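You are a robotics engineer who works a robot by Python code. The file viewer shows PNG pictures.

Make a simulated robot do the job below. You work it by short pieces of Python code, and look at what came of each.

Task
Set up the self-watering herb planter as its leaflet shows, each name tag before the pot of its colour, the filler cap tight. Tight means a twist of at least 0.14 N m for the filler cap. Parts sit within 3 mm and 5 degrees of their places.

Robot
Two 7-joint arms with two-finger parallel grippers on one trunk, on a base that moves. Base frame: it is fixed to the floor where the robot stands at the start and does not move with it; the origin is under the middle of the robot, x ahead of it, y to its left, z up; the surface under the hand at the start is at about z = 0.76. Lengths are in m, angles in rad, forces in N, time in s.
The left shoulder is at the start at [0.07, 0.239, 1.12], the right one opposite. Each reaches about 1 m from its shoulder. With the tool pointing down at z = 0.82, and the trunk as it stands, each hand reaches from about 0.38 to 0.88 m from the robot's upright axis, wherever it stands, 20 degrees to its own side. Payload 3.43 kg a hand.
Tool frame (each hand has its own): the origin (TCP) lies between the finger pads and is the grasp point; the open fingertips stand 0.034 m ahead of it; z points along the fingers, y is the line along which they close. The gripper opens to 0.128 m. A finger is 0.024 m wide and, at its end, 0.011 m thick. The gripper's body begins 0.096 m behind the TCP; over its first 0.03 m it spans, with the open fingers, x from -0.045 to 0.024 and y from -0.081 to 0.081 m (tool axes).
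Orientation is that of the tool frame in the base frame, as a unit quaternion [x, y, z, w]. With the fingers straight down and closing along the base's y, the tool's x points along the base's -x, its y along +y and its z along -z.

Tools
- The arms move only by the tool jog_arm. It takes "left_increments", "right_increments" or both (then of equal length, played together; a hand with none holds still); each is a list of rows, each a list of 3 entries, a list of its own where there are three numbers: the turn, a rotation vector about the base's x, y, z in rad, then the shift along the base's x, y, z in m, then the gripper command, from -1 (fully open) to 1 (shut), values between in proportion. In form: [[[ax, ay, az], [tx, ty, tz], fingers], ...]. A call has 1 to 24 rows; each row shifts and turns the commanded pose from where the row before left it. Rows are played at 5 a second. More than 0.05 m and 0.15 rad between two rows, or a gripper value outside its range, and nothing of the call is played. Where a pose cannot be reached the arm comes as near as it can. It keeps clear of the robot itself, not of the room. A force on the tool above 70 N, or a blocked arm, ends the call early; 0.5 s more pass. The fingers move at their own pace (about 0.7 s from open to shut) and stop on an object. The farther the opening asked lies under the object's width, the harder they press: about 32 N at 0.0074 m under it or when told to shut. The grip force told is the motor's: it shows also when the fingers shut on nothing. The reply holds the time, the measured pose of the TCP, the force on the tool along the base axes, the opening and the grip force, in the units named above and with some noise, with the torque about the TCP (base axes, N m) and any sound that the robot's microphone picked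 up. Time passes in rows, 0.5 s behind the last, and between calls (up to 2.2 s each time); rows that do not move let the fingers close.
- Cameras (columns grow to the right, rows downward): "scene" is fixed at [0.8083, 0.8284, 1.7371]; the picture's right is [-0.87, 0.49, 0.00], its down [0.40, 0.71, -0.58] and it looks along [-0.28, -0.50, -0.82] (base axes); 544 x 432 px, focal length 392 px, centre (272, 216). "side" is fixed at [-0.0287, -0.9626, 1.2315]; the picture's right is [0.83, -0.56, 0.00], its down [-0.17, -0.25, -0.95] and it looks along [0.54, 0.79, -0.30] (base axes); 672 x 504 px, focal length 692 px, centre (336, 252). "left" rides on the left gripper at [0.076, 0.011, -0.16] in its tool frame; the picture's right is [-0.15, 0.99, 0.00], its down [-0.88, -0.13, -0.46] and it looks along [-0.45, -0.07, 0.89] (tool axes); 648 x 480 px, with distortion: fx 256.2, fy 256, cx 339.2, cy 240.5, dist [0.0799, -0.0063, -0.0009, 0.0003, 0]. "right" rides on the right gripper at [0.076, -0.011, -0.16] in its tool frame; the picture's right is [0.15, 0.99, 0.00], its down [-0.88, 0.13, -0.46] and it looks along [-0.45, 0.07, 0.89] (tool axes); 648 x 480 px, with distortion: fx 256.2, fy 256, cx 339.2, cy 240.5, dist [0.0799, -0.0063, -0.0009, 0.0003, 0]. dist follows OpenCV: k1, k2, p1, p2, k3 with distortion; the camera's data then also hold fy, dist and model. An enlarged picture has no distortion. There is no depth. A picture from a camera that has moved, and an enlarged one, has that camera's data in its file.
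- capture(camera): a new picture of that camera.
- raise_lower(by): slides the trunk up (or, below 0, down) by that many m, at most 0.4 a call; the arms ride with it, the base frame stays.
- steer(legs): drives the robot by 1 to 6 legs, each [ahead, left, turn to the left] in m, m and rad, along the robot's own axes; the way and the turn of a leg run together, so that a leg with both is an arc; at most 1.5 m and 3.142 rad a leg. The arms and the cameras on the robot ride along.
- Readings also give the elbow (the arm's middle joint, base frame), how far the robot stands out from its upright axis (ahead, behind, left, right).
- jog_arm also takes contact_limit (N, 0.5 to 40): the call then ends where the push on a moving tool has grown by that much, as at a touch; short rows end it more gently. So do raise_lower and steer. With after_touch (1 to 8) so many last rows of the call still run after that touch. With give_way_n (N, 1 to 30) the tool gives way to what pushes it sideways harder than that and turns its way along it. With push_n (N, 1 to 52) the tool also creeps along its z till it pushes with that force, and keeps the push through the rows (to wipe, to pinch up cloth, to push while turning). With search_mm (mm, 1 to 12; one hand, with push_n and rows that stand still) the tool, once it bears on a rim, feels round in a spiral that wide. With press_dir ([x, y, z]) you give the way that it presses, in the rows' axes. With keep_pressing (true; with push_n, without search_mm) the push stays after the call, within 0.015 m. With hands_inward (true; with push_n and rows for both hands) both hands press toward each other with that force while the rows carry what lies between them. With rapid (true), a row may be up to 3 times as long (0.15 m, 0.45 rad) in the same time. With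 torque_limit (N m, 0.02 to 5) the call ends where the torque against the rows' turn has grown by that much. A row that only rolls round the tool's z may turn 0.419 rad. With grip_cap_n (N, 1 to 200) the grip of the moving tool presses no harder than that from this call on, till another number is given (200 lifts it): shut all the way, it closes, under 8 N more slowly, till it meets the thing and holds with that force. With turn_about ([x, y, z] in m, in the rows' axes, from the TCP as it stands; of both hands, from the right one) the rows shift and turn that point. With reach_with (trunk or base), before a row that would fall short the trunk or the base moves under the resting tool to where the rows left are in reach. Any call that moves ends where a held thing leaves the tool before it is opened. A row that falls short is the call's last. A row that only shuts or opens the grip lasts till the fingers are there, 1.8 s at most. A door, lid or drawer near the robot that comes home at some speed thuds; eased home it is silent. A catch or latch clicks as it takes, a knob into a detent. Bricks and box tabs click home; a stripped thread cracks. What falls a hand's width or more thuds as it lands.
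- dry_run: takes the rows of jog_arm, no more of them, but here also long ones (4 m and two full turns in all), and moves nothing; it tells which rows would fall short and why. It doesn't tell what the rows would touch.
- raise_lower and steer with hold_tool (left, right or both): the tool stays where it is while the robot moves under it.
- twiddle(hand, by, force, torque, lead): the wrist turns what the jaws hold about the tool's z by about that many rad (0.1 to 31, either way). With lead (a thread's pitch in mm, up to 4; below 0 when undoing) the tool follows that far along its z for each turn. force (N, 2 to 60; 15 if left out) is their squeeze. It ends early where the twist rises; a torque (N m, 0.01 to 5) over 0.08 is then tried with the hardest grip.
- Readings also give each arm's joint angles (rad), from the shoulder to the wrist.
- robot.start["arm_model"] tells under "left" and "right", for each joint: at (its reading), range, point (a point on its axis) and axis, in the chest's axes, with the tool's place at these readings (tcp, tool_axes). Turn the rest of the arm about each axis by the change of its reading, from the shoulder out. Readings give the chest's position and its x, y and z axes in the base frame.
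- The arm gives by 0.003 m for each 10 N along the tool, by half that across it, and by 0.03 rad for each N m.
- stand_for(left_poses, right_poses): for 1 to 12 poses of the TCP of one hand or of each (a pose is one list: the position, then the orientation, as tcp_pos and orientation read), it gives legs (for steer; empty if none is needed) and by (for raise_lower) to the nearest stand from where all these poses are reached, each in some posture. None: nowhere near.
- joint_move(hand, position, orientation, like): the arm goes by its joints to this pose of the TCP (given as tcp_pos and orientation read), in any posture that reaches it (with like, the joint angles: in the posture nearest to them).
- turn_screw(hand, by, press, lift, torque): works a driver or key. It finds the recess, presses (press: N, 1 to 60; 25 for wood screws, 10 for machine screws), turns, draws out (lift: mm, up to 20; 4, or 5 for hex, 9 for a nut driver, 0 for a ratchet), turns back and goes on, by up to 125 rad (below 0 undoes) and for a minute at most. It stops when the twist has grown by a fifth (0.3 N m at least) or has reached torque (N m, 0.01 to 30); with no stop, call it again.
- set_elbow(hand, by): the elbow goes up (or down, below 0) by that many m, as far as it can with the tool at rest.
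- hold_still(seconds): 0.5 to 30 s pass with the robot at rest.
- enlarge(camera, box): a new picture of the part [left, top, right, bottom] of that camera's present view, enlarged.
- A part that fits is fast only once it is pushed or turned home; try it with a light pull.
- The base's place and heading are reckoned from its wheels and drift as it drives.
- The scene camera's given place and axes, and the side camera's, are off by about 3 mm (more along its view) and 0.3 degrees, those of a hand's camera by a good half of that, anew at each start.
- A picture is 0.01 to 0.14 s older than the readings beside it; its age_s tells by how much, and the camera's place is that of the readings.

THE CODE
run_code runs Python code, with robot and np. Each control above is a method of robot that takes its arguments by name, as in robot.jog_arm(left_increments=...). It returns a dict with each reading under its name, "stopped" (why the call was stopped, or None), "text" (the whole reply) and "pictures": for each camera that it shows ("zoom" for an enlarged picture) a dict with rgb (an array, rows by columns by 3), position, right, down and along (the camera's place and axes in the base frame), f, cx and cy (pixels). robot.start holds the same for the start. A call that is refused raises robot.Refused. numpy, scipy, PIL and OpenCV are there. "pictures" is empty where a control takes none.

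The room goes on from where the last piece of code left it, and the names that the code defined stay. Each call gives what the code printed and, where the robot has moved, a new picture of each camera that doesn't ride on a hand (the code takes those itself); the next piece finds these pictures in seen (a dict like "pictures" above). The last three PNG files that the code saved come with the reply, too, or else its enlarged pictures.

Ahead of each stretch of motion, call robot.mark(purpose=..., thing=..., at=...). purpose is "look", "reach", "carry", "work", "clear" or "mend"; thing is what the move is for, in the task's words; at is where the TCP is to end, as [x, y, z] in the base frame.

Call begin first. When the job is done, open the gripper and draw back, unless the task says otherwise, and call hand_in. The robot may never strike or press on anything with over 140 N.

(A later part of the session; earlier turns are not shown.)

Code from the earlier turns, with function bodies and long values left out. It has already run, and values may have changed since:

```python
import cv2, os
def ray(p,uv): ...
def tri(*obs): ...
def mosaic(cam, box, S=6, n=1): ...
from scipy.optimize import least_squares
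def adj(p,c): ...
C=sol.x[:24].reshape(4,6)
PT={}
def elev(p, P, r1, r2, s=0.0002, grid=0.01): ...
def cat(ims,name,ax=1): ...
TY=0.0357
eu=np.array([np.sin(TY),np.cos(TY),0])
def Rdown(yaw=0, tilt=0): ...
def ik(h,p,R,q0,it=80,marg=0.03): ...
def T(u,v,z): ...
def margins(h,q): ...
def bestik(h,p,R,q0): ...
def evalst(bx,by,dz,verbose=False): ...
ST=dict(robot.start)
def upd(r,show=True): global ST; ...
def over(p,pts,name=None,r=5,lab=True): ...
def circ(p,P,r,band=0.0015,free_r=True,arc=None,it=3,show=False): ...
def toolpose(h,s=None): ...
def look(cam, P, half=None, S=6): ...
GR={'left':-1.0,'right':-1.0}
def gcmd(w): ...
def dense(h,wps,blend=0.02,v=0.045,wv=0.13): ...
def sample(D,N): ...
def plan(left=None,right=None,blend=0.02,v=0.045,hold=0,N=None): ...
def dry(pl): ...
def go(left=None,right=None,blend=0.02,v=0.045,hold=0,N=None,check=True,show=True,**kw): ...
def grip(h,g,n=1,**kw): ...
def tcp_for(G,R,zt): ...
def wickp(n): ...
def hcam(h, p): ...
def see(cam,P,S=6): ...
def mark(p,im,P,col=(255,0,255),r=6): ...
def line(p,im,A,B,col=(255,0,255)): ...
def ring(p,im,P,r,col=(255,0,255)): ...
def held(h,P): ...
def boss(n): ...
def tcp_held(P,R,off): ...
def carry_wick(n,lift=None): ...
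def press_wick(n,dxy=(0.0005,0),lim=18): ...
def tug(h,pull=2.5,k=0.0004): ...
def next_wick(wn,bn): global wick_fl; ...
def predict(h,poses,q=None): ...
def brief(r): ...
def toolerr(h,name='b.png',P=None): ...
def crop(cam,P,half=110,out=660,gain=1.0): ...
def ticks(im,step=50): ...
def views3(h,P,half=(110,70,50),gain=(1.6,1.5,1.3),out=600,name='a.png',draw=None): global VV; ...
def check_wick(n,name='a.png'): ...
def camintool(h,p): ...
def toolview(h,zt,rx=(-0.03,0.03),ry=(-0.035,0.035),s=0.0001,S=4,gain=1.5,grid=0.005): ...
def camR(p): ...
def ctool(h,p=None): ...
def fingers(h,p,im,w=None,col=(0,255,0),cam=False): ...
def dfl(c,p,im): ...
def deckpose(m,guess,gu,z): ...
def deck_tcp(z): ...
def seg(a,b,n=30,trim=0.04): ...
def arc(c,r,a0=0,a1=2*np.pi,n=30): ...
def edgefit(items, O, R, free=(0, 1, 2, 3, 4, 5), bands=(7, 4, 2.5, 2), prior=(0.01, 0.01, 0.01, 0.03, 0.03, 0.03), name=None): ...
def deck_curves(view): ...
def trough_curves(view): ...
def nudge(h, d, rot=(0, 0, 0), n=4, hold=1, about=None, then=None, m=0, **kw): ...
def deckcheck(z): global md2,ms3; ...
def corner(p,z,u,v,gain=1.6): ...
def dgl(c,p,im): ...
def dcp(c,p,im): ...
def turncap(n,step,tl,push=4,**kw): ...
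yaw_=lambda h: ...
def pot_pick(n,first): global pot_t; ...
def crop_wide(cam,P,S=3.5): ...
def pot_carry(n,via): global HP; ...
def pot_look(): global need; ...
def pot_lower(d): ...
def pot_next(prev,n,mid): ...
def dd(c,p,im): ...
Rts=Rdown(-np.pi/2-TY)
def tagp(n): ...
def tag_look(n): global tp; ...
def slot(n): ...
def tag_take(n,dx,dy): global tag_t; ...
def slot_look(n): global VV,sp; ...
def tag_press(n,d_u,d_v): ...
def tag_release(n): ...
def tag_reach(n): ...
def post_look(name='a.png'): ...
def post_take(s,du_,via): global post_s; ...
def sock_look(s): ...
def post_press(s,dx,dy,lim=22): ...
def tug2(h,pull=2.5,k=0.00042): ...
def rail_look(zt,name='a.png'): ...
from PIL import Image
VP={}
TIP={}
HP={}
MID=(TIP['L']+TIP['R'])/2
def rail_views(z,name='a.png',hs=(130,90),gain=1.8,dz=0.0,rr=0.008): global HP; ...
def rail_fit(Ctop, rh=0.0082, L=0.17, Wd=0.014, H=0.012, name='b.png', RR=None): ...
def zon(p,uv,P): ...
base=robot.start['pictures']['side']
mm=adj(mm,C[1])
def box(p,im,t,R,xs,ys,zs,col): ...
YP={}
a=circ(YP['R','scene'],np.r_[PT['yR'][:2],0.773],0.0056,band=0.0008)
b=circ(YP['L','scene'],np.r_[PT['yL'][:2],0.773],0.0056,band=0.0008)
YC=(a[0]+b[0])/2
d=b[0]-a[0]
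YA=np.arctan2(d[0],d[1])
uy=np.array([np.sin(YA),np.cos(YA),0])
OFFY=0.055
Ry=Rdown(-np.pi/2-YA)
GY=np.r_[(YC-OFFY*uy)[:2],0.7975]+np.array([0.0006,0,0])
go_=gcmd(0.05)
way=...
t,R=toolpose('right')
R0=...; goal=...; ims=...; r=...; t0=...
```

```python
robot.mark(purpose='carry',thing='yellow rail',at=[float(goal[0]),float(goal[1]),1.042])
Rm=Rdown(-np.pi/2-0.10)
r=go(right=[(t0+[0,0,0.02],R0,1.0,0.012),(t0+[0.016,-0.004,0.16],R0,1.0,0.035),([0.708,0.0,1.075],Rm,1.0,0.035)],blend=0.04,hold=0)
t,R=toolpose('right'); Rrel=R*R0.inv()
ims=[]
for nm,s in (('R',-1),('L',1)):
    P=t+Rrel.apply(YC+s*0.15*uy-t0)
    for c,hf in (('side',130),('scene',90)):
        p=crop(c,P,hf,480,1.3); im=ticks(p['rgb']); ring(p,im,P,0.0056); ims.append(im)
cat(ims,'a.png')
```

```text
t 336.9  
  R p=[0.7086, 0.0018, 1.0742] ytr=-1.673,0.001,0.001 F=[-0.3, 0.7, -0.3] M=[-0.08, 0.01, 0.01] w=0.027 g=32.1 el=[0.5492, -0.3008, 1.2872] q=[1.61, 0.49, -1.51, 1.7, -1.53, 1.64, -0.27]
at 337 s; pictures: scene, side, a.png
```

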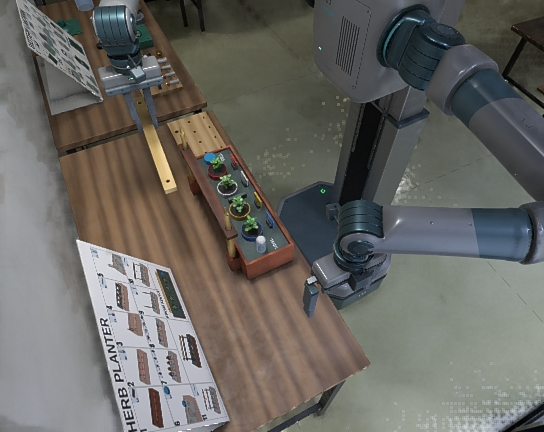

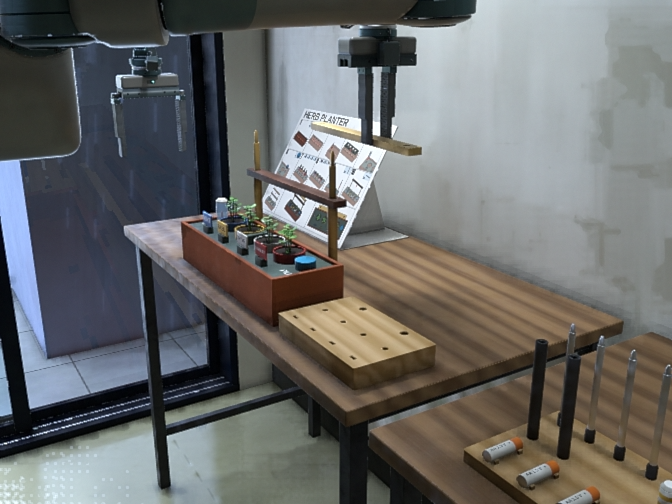

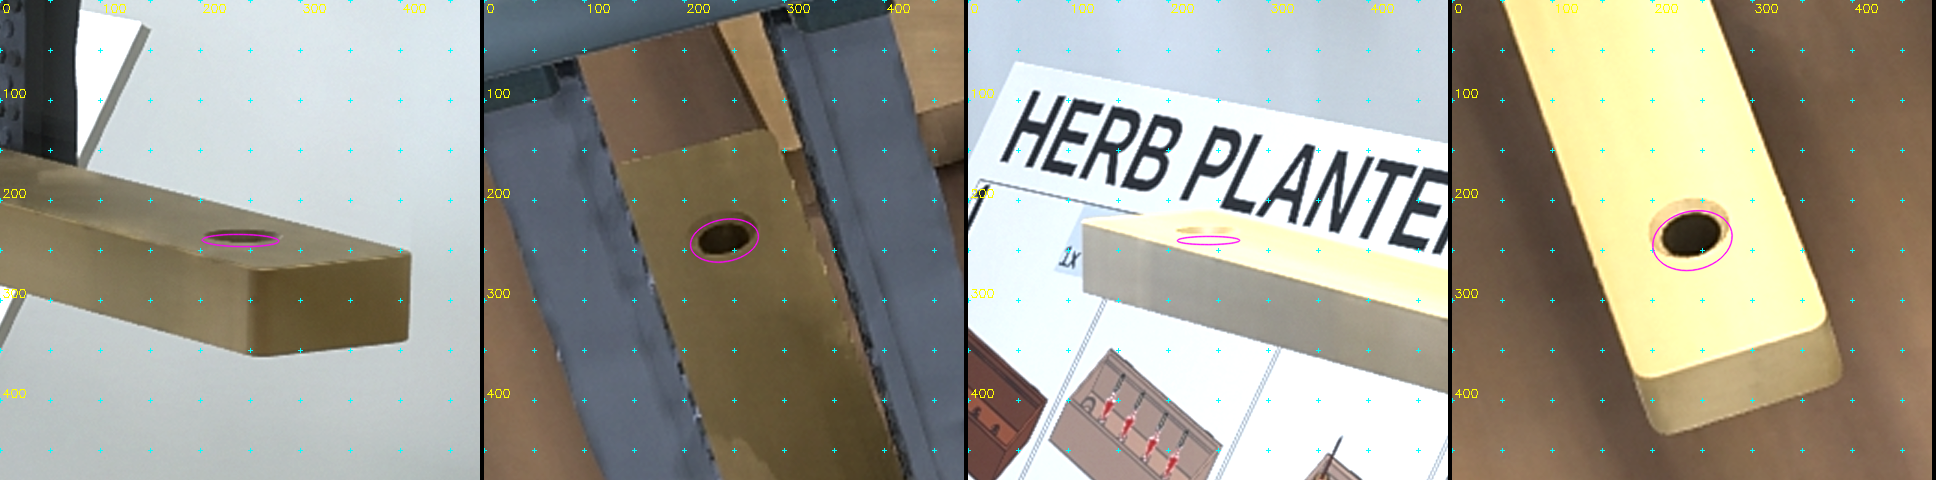

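```python
ims=[]
for nm in 'RL':
    for c,hf in (('side',60),('scene',45)):
        p=crop(c,TIP[nm],hf,480,1.3); VP[nm,c]=p; im=ticks(p['rgb']); ring(p,im,TIP[nm],0.0015); ims.append(im)
cat(ims,'b.png')
goal=np.r_[(MID-OFFY*eu)[:2],1.0735]+np.array([0.0005,0,0])
Rg=Rdown(-np.pi/2-TY+0.002)
r=go(right=[([0.675,0.07,1.094],Rg,1.0,0.03),(goal+[0,0,0.016],Rg,1.0,0.02),(goal,Rg,1.0,0.007)],blend=0.03,hold=1)
rail_views(ST['right_tcp_pos'][2]-0.024,dz=-0.006,rr=0.0056,hs=(90,70),gain=1.25)
```

```text
t 339.3  
  R p=[0.6363, 0.118, 1.074] ytr=-1.608,-0.003,-0.003 F=[-0.5, 0.2, -1.0] M=[-0.01, 0.01, -0.04] w=0.027 g=32.4 el=[0.5802, -0.2179, 1.2926] q=[1.61, 0.29, -1.52, 1.8, -1.52, 1.62, -0.02]
at 339 s; pictures: scene, side, b.png, a.png
```

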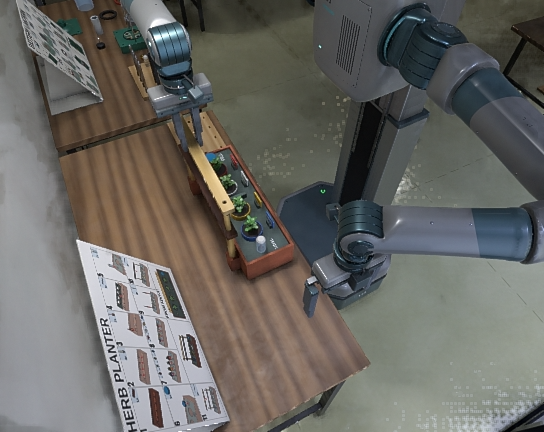

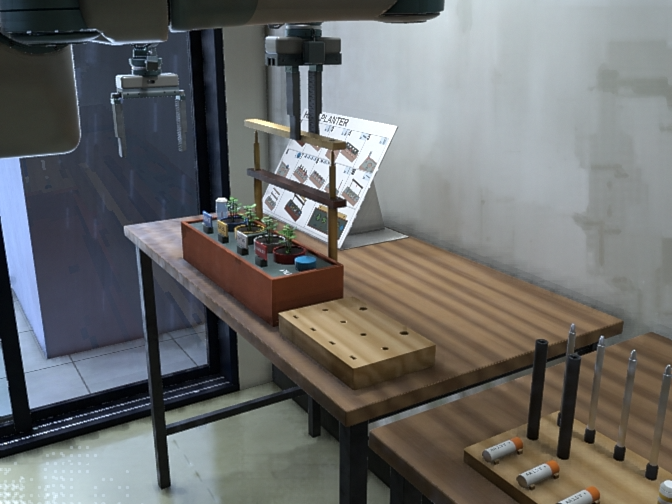

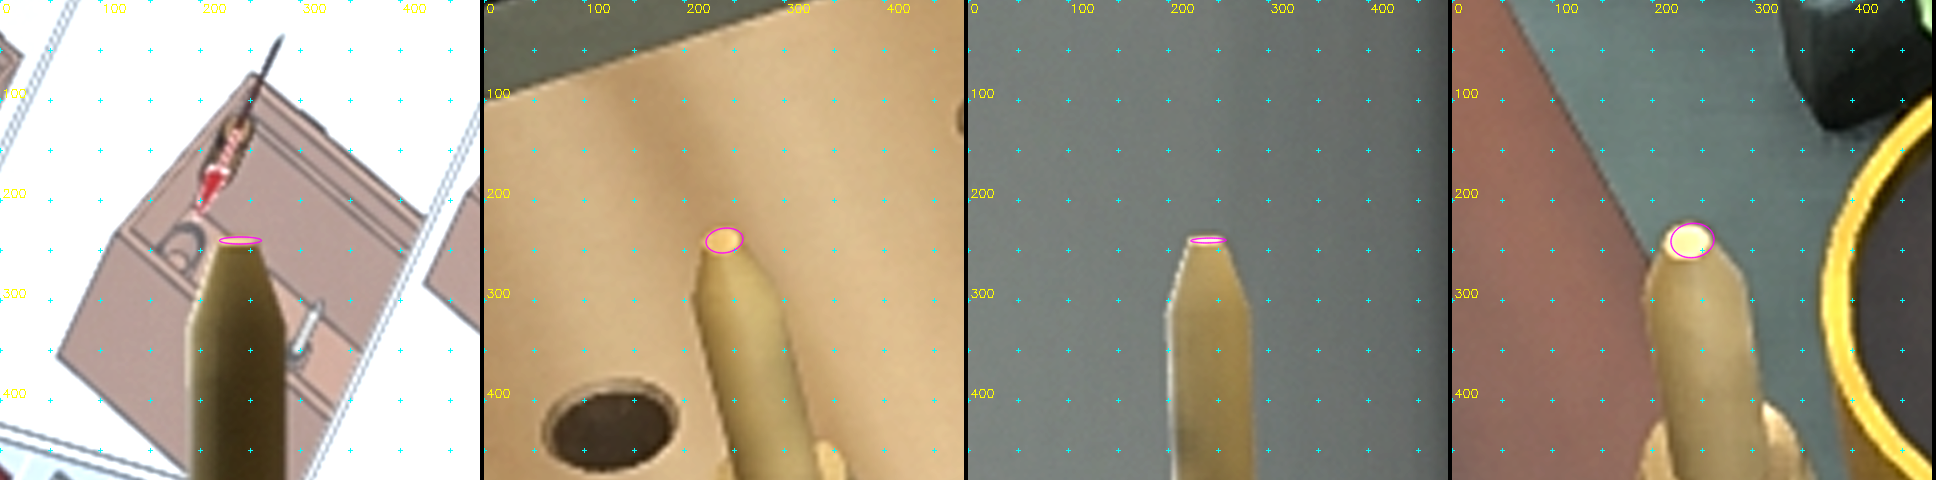

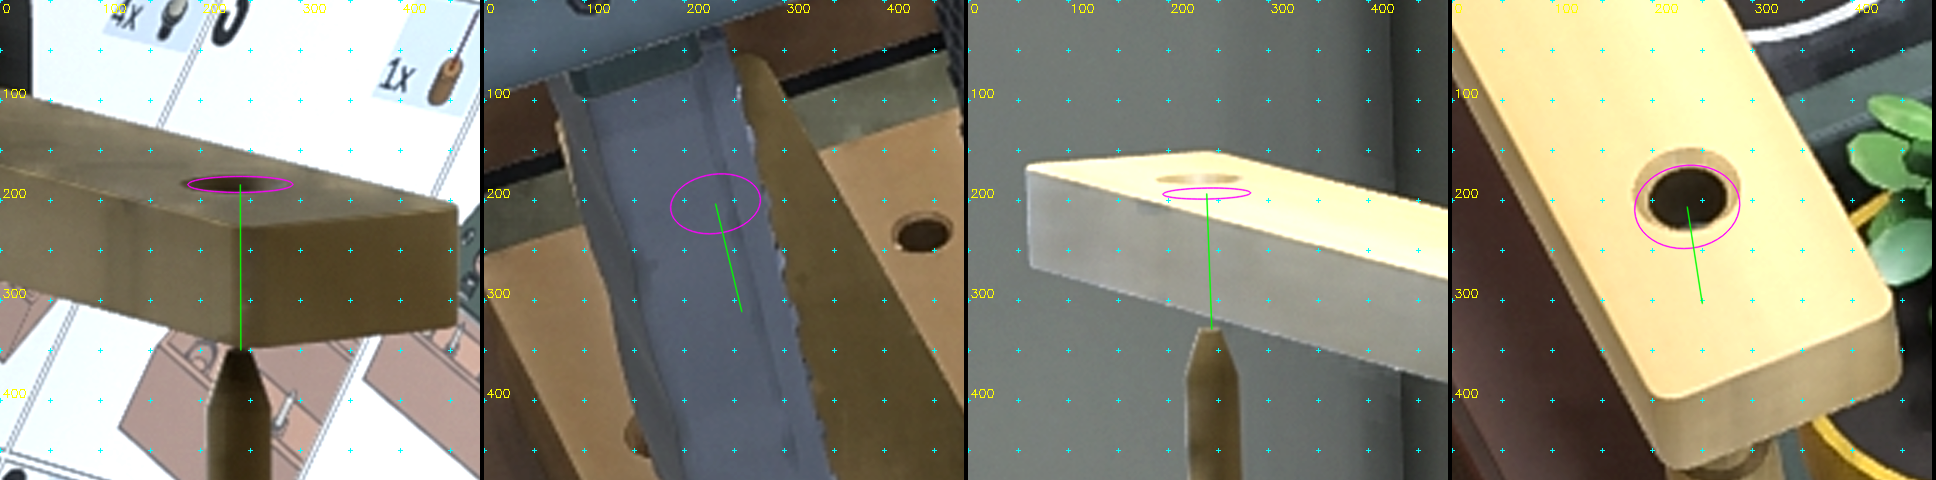

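```python
HL,e=tri((HP['L','side'],(230,178.5)),(HP['L','scene'],(234.5,189))); print(HL,e,(HL-TIP['L'])*1000)
cL=circ(HP['L','scene'],HL,0.0056,band=0.0007); print(cL,(cL[0]-TIP['L'])*1000)
o,d=ray(HP['R','side'],(233.5,183.5))
s=least_squares(lambda s:np.linalg.norm(o+s[0]*d-HL)-0.3003,[1.19]).x[0]; HR=o+s*d; print(HR,(HR-TIP['R'])*1000)
x,out=rail_fit((HL+HR)/2,rh=0.0056,L=0.175,name='b.png')
```

```text
[0.6418 0.3233 1.0521] [0.0004, 0.0004] [-0.857  -0.3587 19.4735]
(array([0.6422, 0.3232, 1.0521]), np.float64(0.0056844132270800546), 0.775) [-0.3988 -0.5216 19.4735]
[0.6309 0.0232 1.0502] [-1.0096 -0.252  18.0055]
x [-0.0004 -0.0006 -0.0008  0.005  -0.0455 -0.0038] res 0.27
R hole top [0.6301 0.0228 1.0493] minus tip [-1.84 -0.65 17.14]
L hole top [0.6419 0.3226 1.0513] minus tip [-0.73 -1.09 18.75]
at 339 s; pictures: b.png
```

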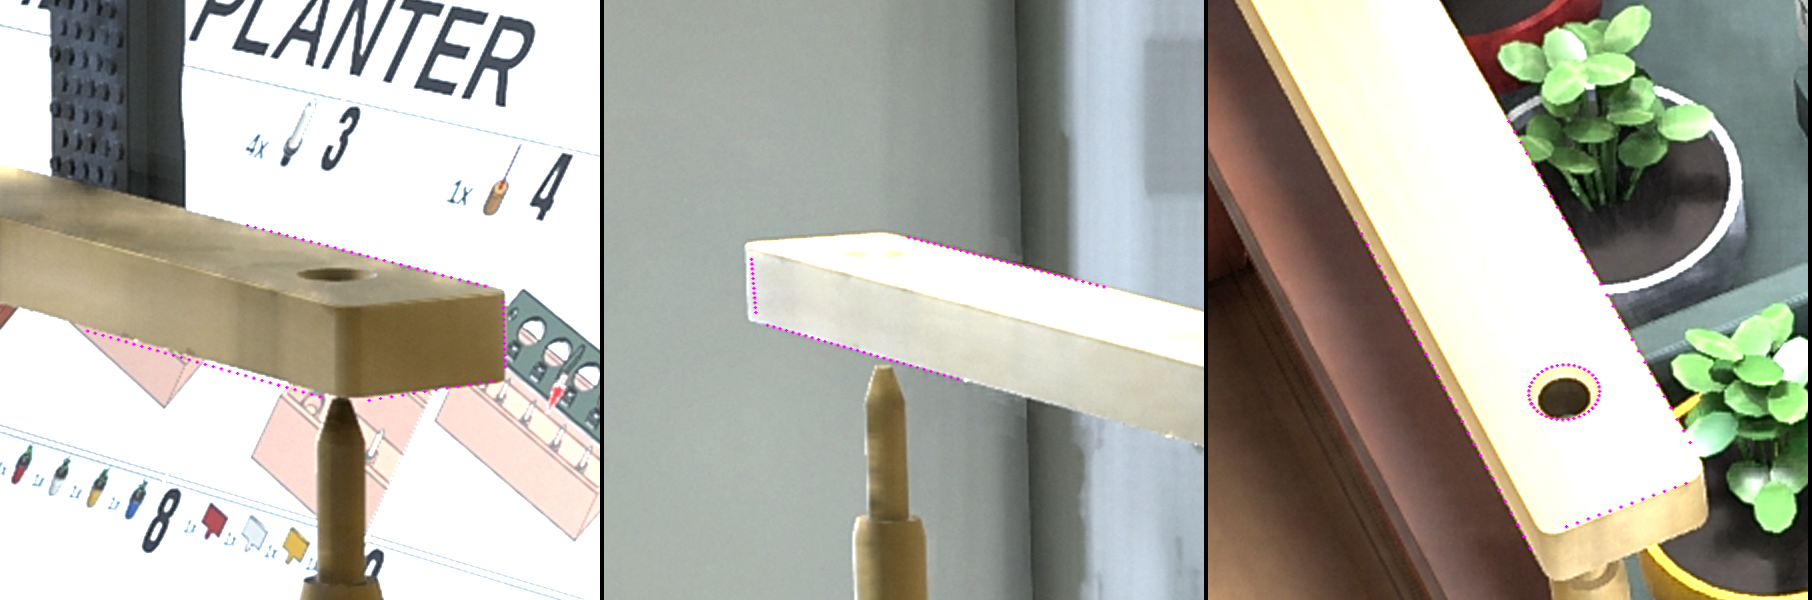

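```python
g=1.0
rows=[[[-0.0025,0,0],[0.00045,0.0002,-0.0015],g],[[-0.0025,0,0],[0.00045,0.0002,-0.003],g]]+[[[0,0,0],[0,0,-0.003],g]]*8+[[[0,0,0],[0,0,-0.002],g]]+[[[0,0,0],[0,0,-0.0012],g]]*7
print(sum(r_[1][2] for r_ in rows),len(rows))
ST.pop('heard',None)
r=upd(robot.jog_arm(right_increments=rows,contact_limit=3.5)); print(r.get('heard'))
def ends(zs=(0.225,0.285),name='a.png',gain=1.3):
    ims=[]
    for nm in 'RL':
        P=np.r_[TIP[nm][:2],0.76+sum(zs)/2]
        p=crop('side',P,160,700,gain); ims.append(np.clip(elev(p,P,(-0.035,0.035),zs,s=0.0001,grid=0.005),0,255).astype(np.uint8))
    p=crop('scene',np.r_[TIP['L'][:2],1.018],70,600,1.1); ims.append(p['rgb'])
    cat(ims,name)
ends()
```

```text
-0.0389 18
t 342.9 ["stopped in row 15 (right hand): the force on the tool changed by as much as was asked; the commanded pose now lies on the row's line, as far along as the tool got"] STOPPED
  R p=[0.6375, 0.1177, 1.0416] ytr=-1.608,0.001,0.001 F=[-1.7, 0.2, 0.5] M=[-0.02, 0.05, 0.05] w=0.027 g=31.4 el=[0.5807, -0.219, 1.2719] q=[1.57, 0.29, -1.55, 1.8, -1.57, 1.59, -0.02]
None
at 343 s; pictures: scene, side
```

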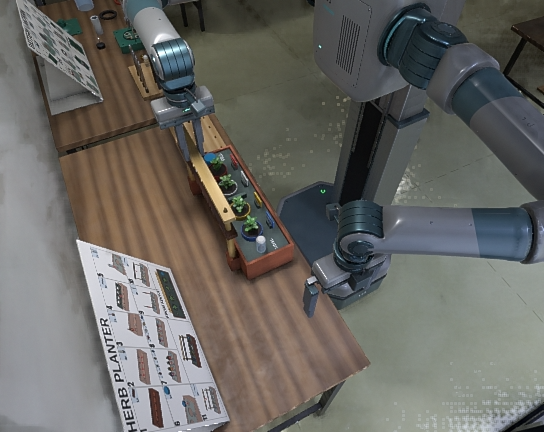

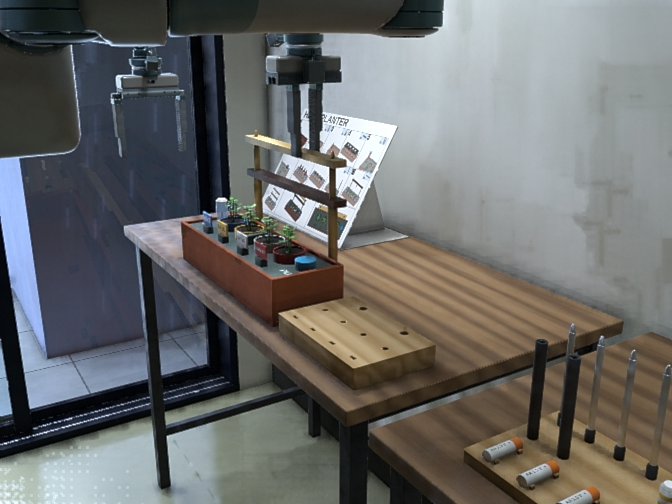

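```python
robot.mark(purpose='work',thing='yellow rail',at=[0.6375,0.1177,1.041])
r=nudge('right',[0,0,-0.0045],n=3,hold=2); print(r.get('heard'),r['stopped'],r.get('right_mean force'))
def ends(zs=(0.225,0.285),name='a.png',gain=1.3):
    ims=[]
    for nm in 'RL':
        P=np.r_[TIP[nm][:2],0.76+sum(zs)/2]
        p=crop('side',P,160,700,gain); ims.append(np.clip(elev(p,P,(-0.03,0.03),zs,s=0.0001,grid=0.005),0,255).astype(np.uint8))
    p=crop('scene',np.r_[TIP['L'][:2],1.018],70,600,1.1); ims.append(p['rgb'])
    cat(ims,name)
ends()
```

```text
t 343.9  
  R p=[0.6376, 0.1179, 1.0415] ytr=-1.605,0.003,0.003 F=[-0.2, 0.1, 10.7] M=[-0.1, 0.07, 0.08] w=0.027 g=31.5 el=[0.5817, -0.2151, 1.27] q=[1.57, 0.28, -1.55, 1.8, -1.57, 1.59, -0.02]
None None [-0.63, 0.17, 9.82]
at 344 s; pictures: scene, side, a.png
```

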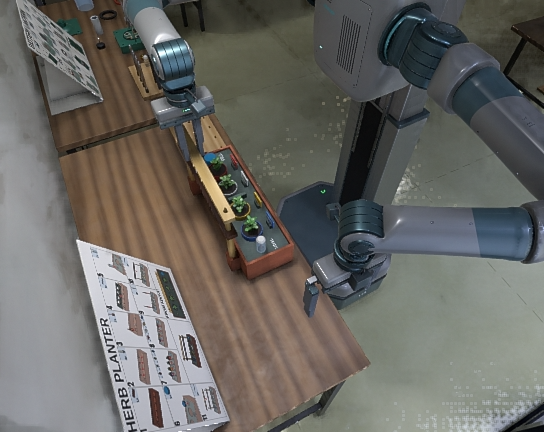

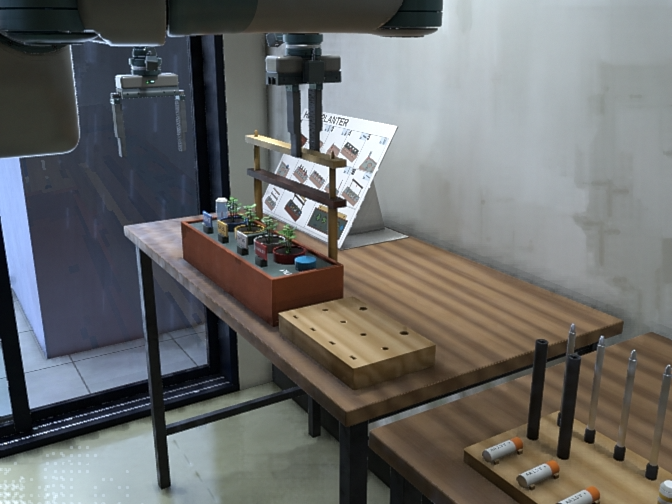

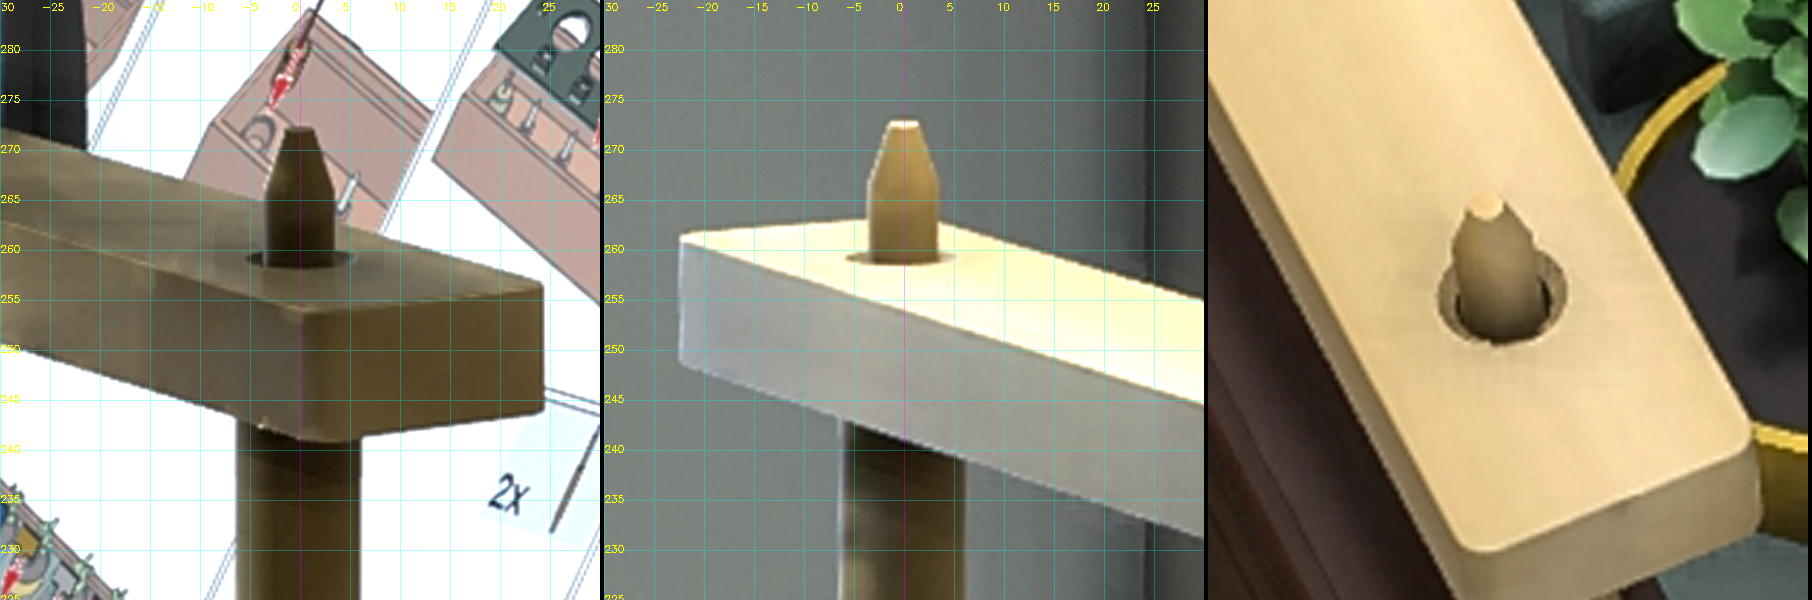

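```python
t,R=toolpose('right'); PK=np.array([0.55,-0.24,1.12])
robot.mark(purpose='clear',thing='yellow rail',at=PK.tolist())
GR['right']=go_
r=upd(robot.jog_arm(right_increments=[[[0,0,0],[0,0,0.0018],gcmd(0.036)],[[0,0,0],[0,0,0.0018],go_]]))
r=go(right=[(t+[0,0,0.03],R,go_,0.015),(t+[-0.003,-0.02,0.085],R,go_,0.03),(PK,R,-1.0,0.04)],blend=0.035,hold=1)
ms=adj(mosaic('side',[170,115,365,335]),C[1]); mc=adj(mosaic('scene',[160,105,310,290]),C[0])
Image.fromarray(np.clip(ms['rgb']*1.25,0,255).astype(np.uint8)).save('a.png'); Image.fromarray(np.clip(mc['rgb']*1.15,0,255).astype(np.uint8)).save('b.png')
ends(name='c.png')
```

```text
t 344.8  
  R p=[0.6358, 0.1184, 1.0416] ytr=-1.605,0.003,0.003 F=[0.1, -0.4, 0.4] M=[-0.01, 0.01, -0.02] w=0.0501 g=0.1 el=[0.5827, -0.2184, 1.2716] q=[1.57, 0.29, -1.55, 1.81, -1.57, 1.59, -0.02]
t 348.1  
  R p=[0.5505, -0.2405, 1.1189] ytr=-1.599,-0.000,0.003 F=[-0.5, 0.6, 0.7] M=[0.02, -0.02, 0.02] w=0.1278 g=0.0 el=[0.3553, -0.5099, 1.2911] q=[1.64, 1.18, -1.39, 2.21, -1.41, 1.75, -0.49]
at 348 s; pictures: scene, side, a.png, b.png, c.png
```

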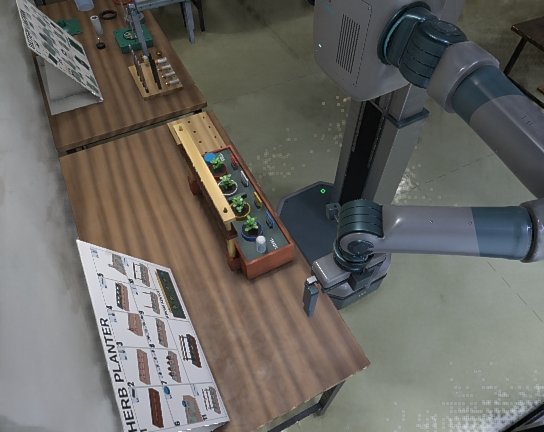

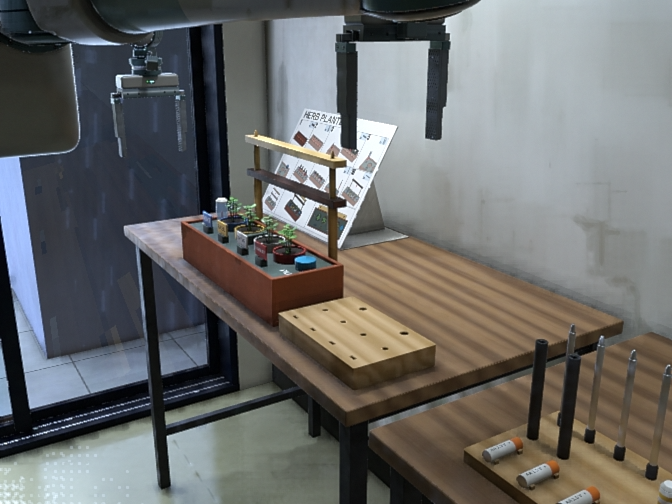

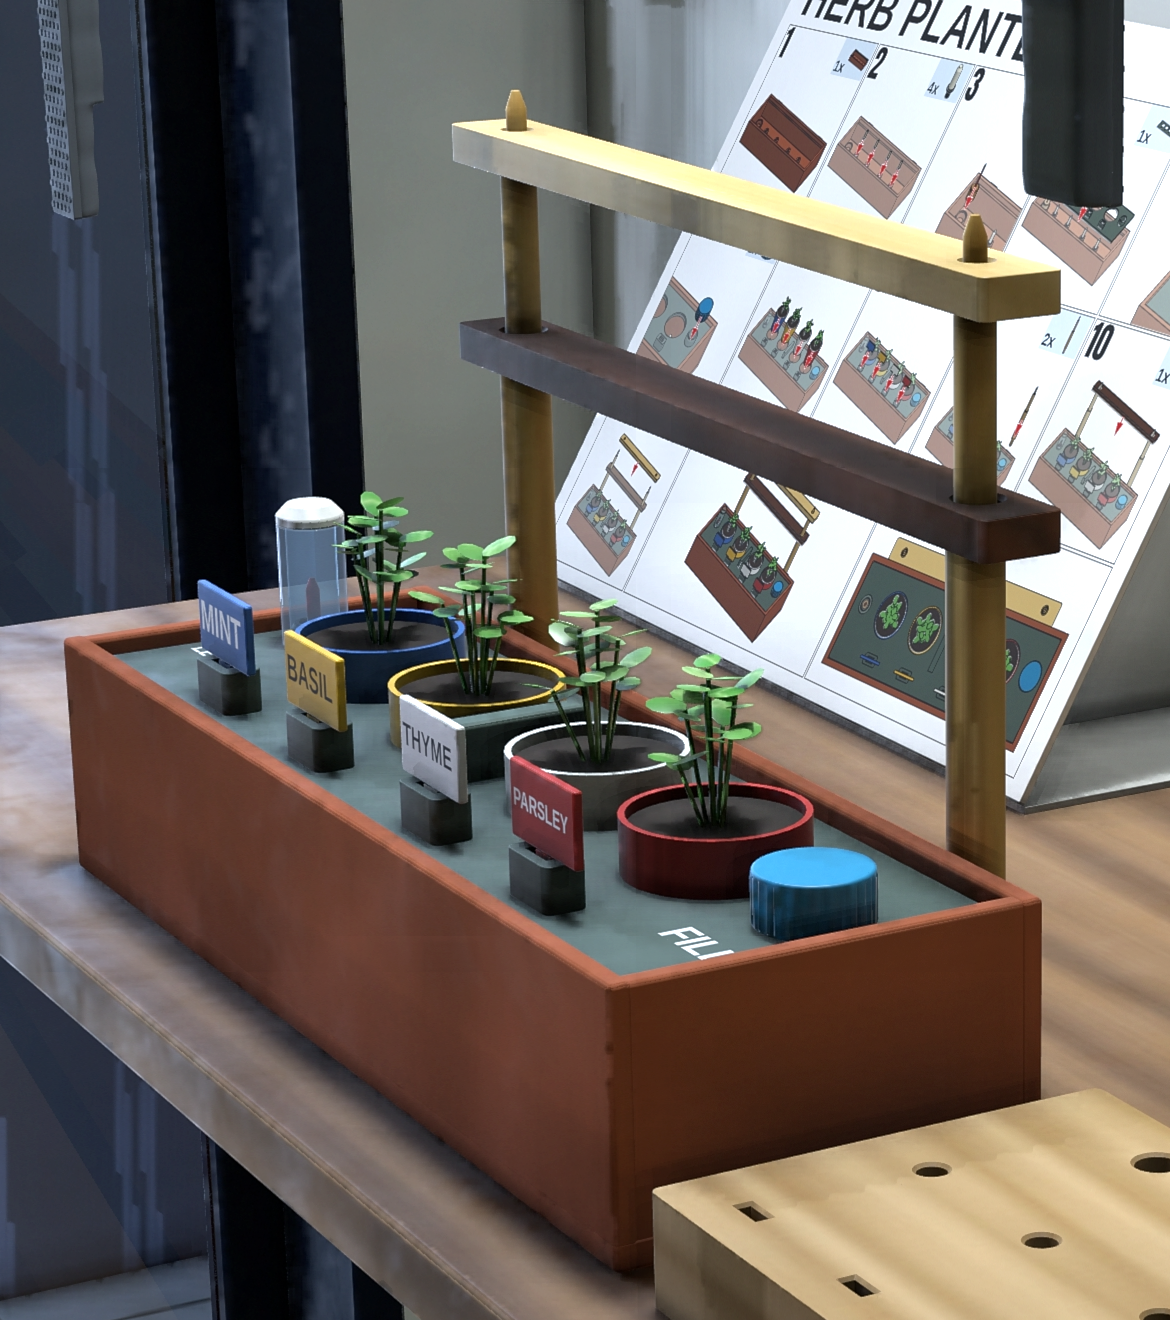

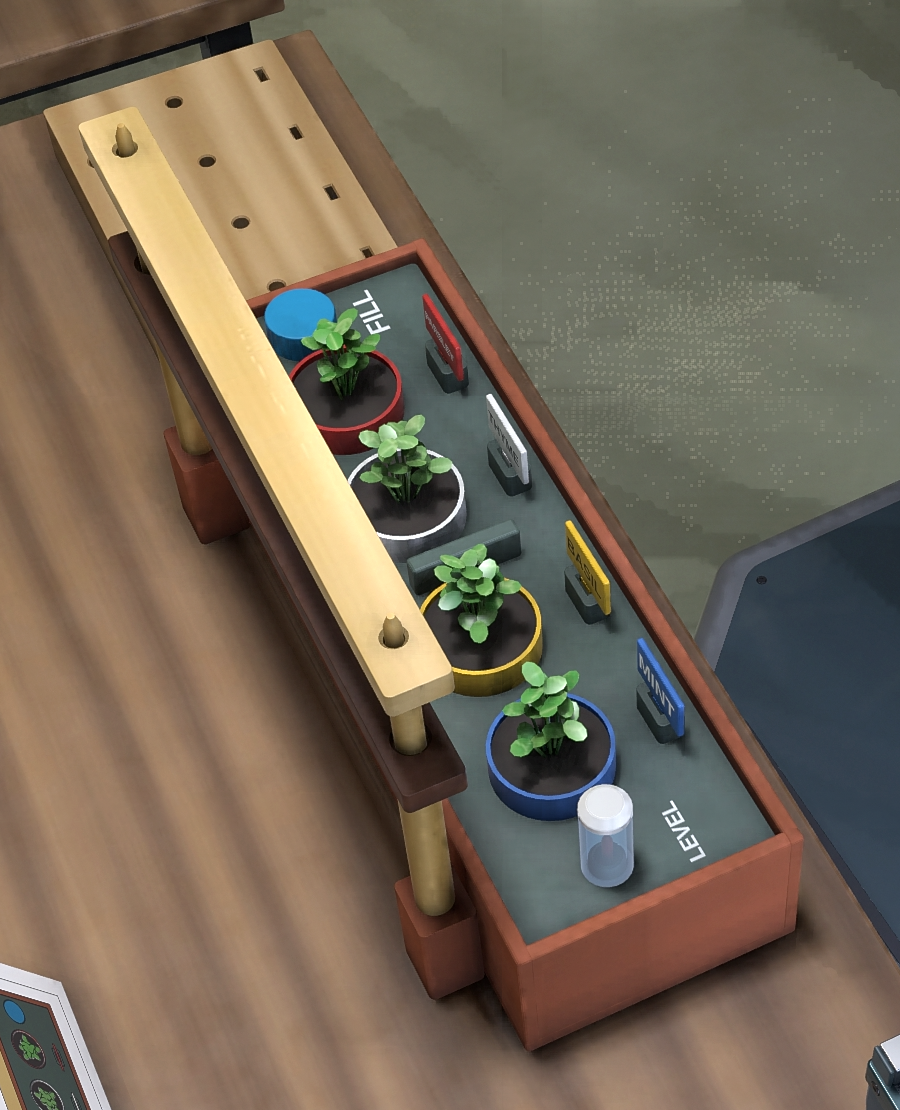

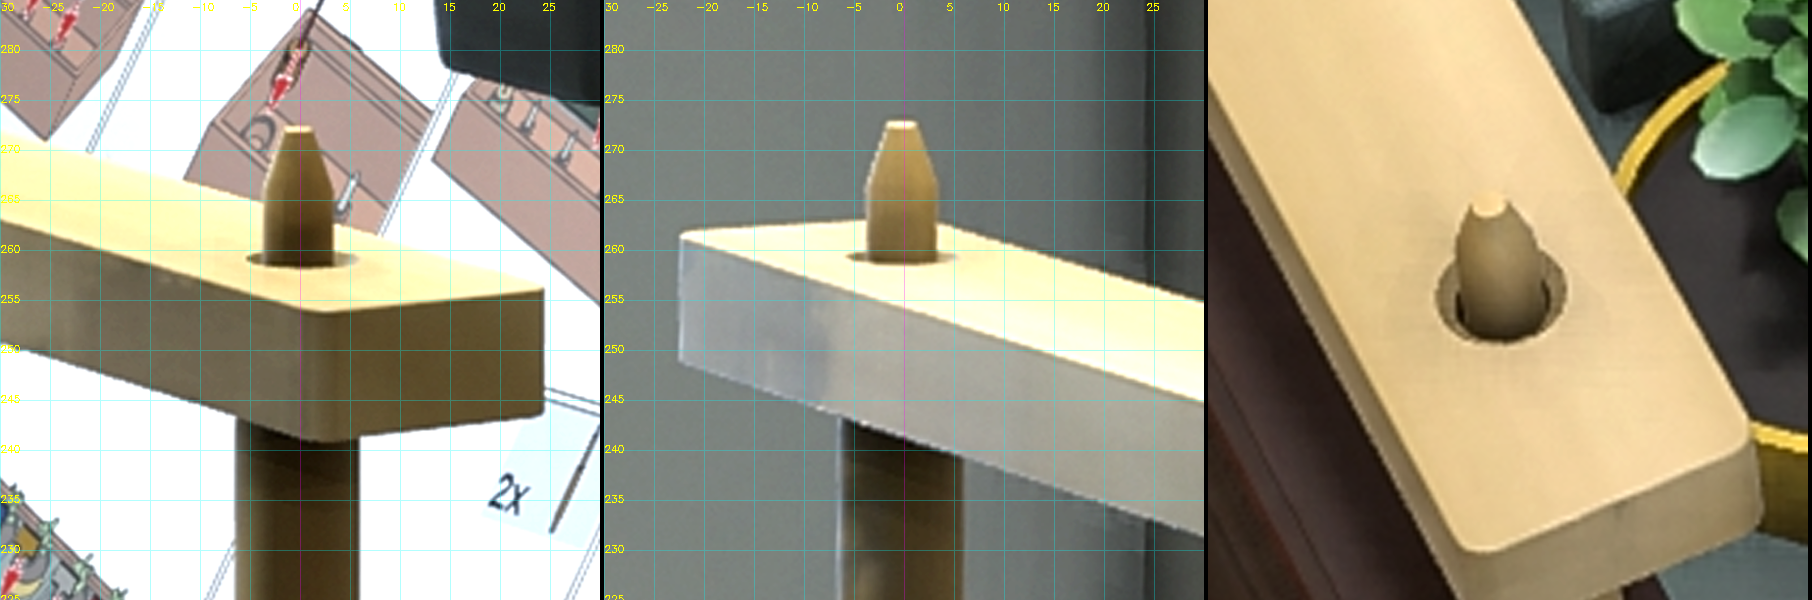

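```python
m1=mosaic('side',[280,190,355,255],n=2); a=cv2.resize(m1['rgb'],None,fx=2,fy=2,interpolation=cv2.INTER_CUBIC)
m2=mosaic('scene',[145,260,215,380],n=2); b=cv2.resize(np.ascontiguousarray(np.rot90(m2['rgb'],-1)),None,fx=1.4,fy=1.4,interpolation=cv2.INTER_CUBIC)
cat([a,b],'a.png')
m3=mosaic('side',[198,200,325,278],n=2); Image.fromarray(np.clip(cv2.resize(m3['rgb'],None,fx=2.2,fy=2.2,interpolation=cv2.INTER_CUBIC)*1.45,0,255).astype(np.uint8)).save('b.png')
ends((0.155,0.215),name='c.png',gain=1.7)
```

```text
at 348 s; pictures: a.png, b.png, c.png
```

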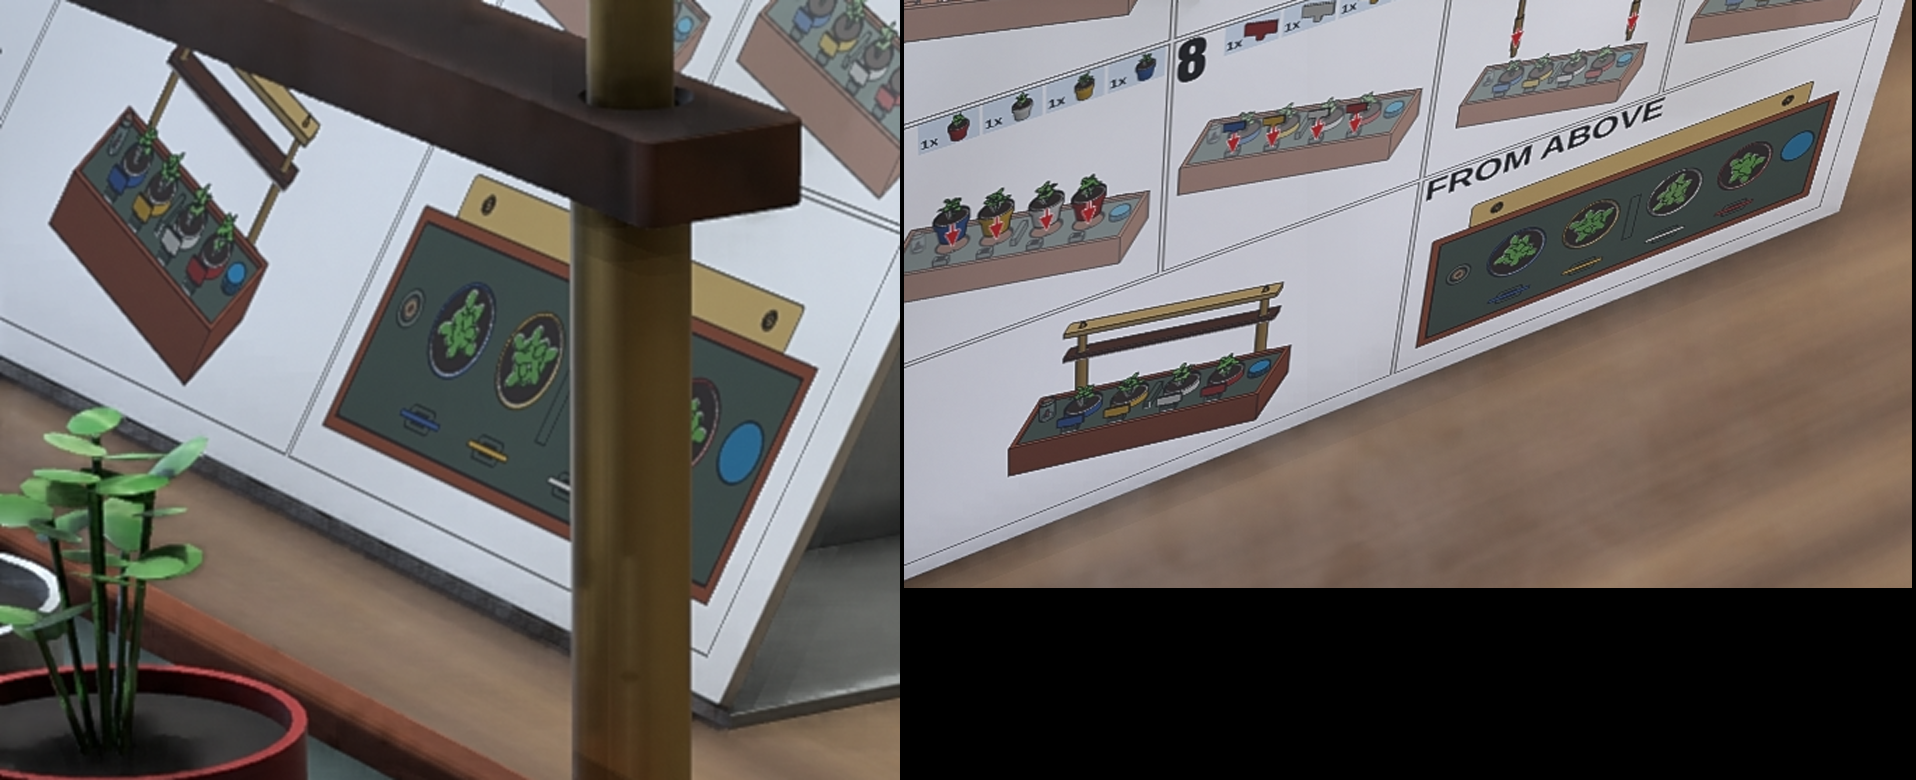

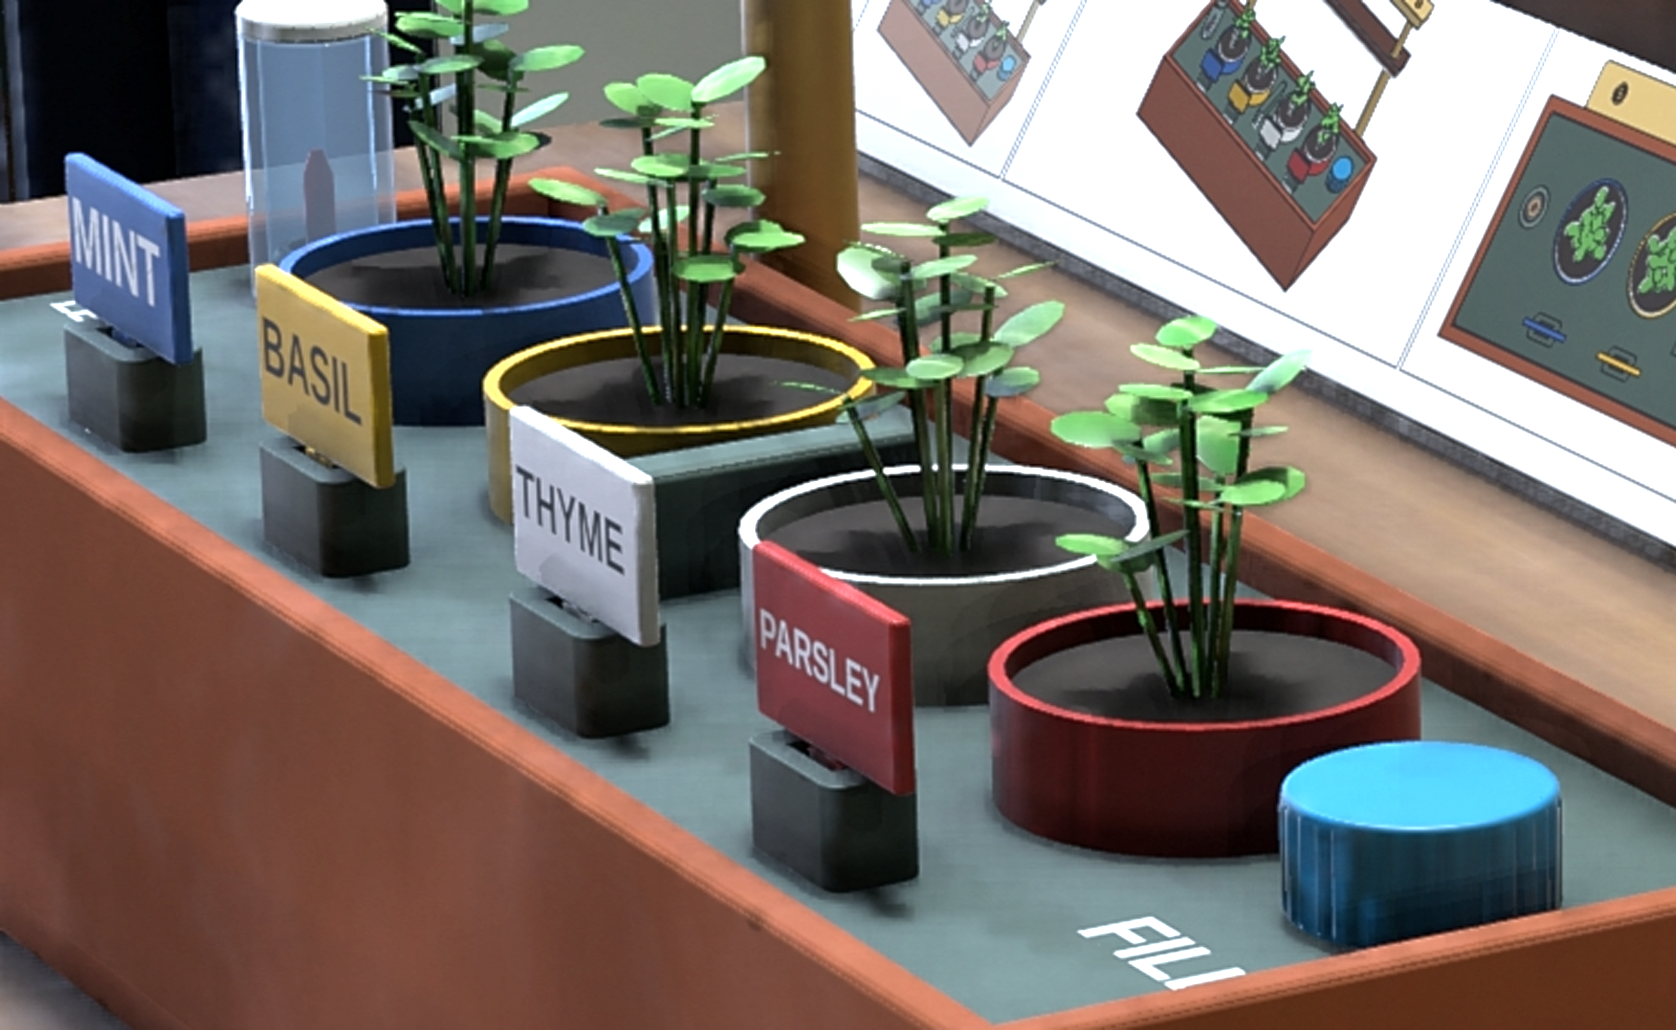

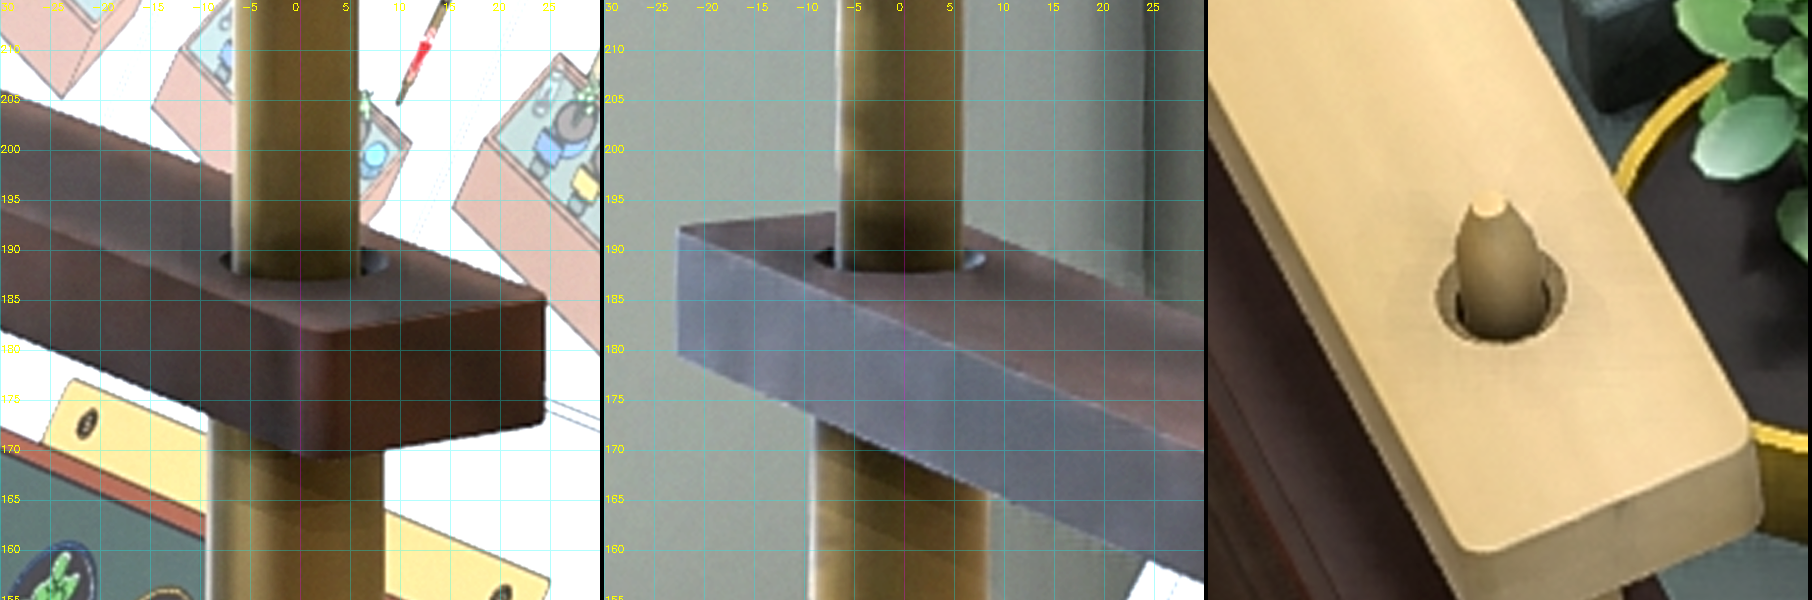

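Request:
hand_in()

```text
Handed in.
```

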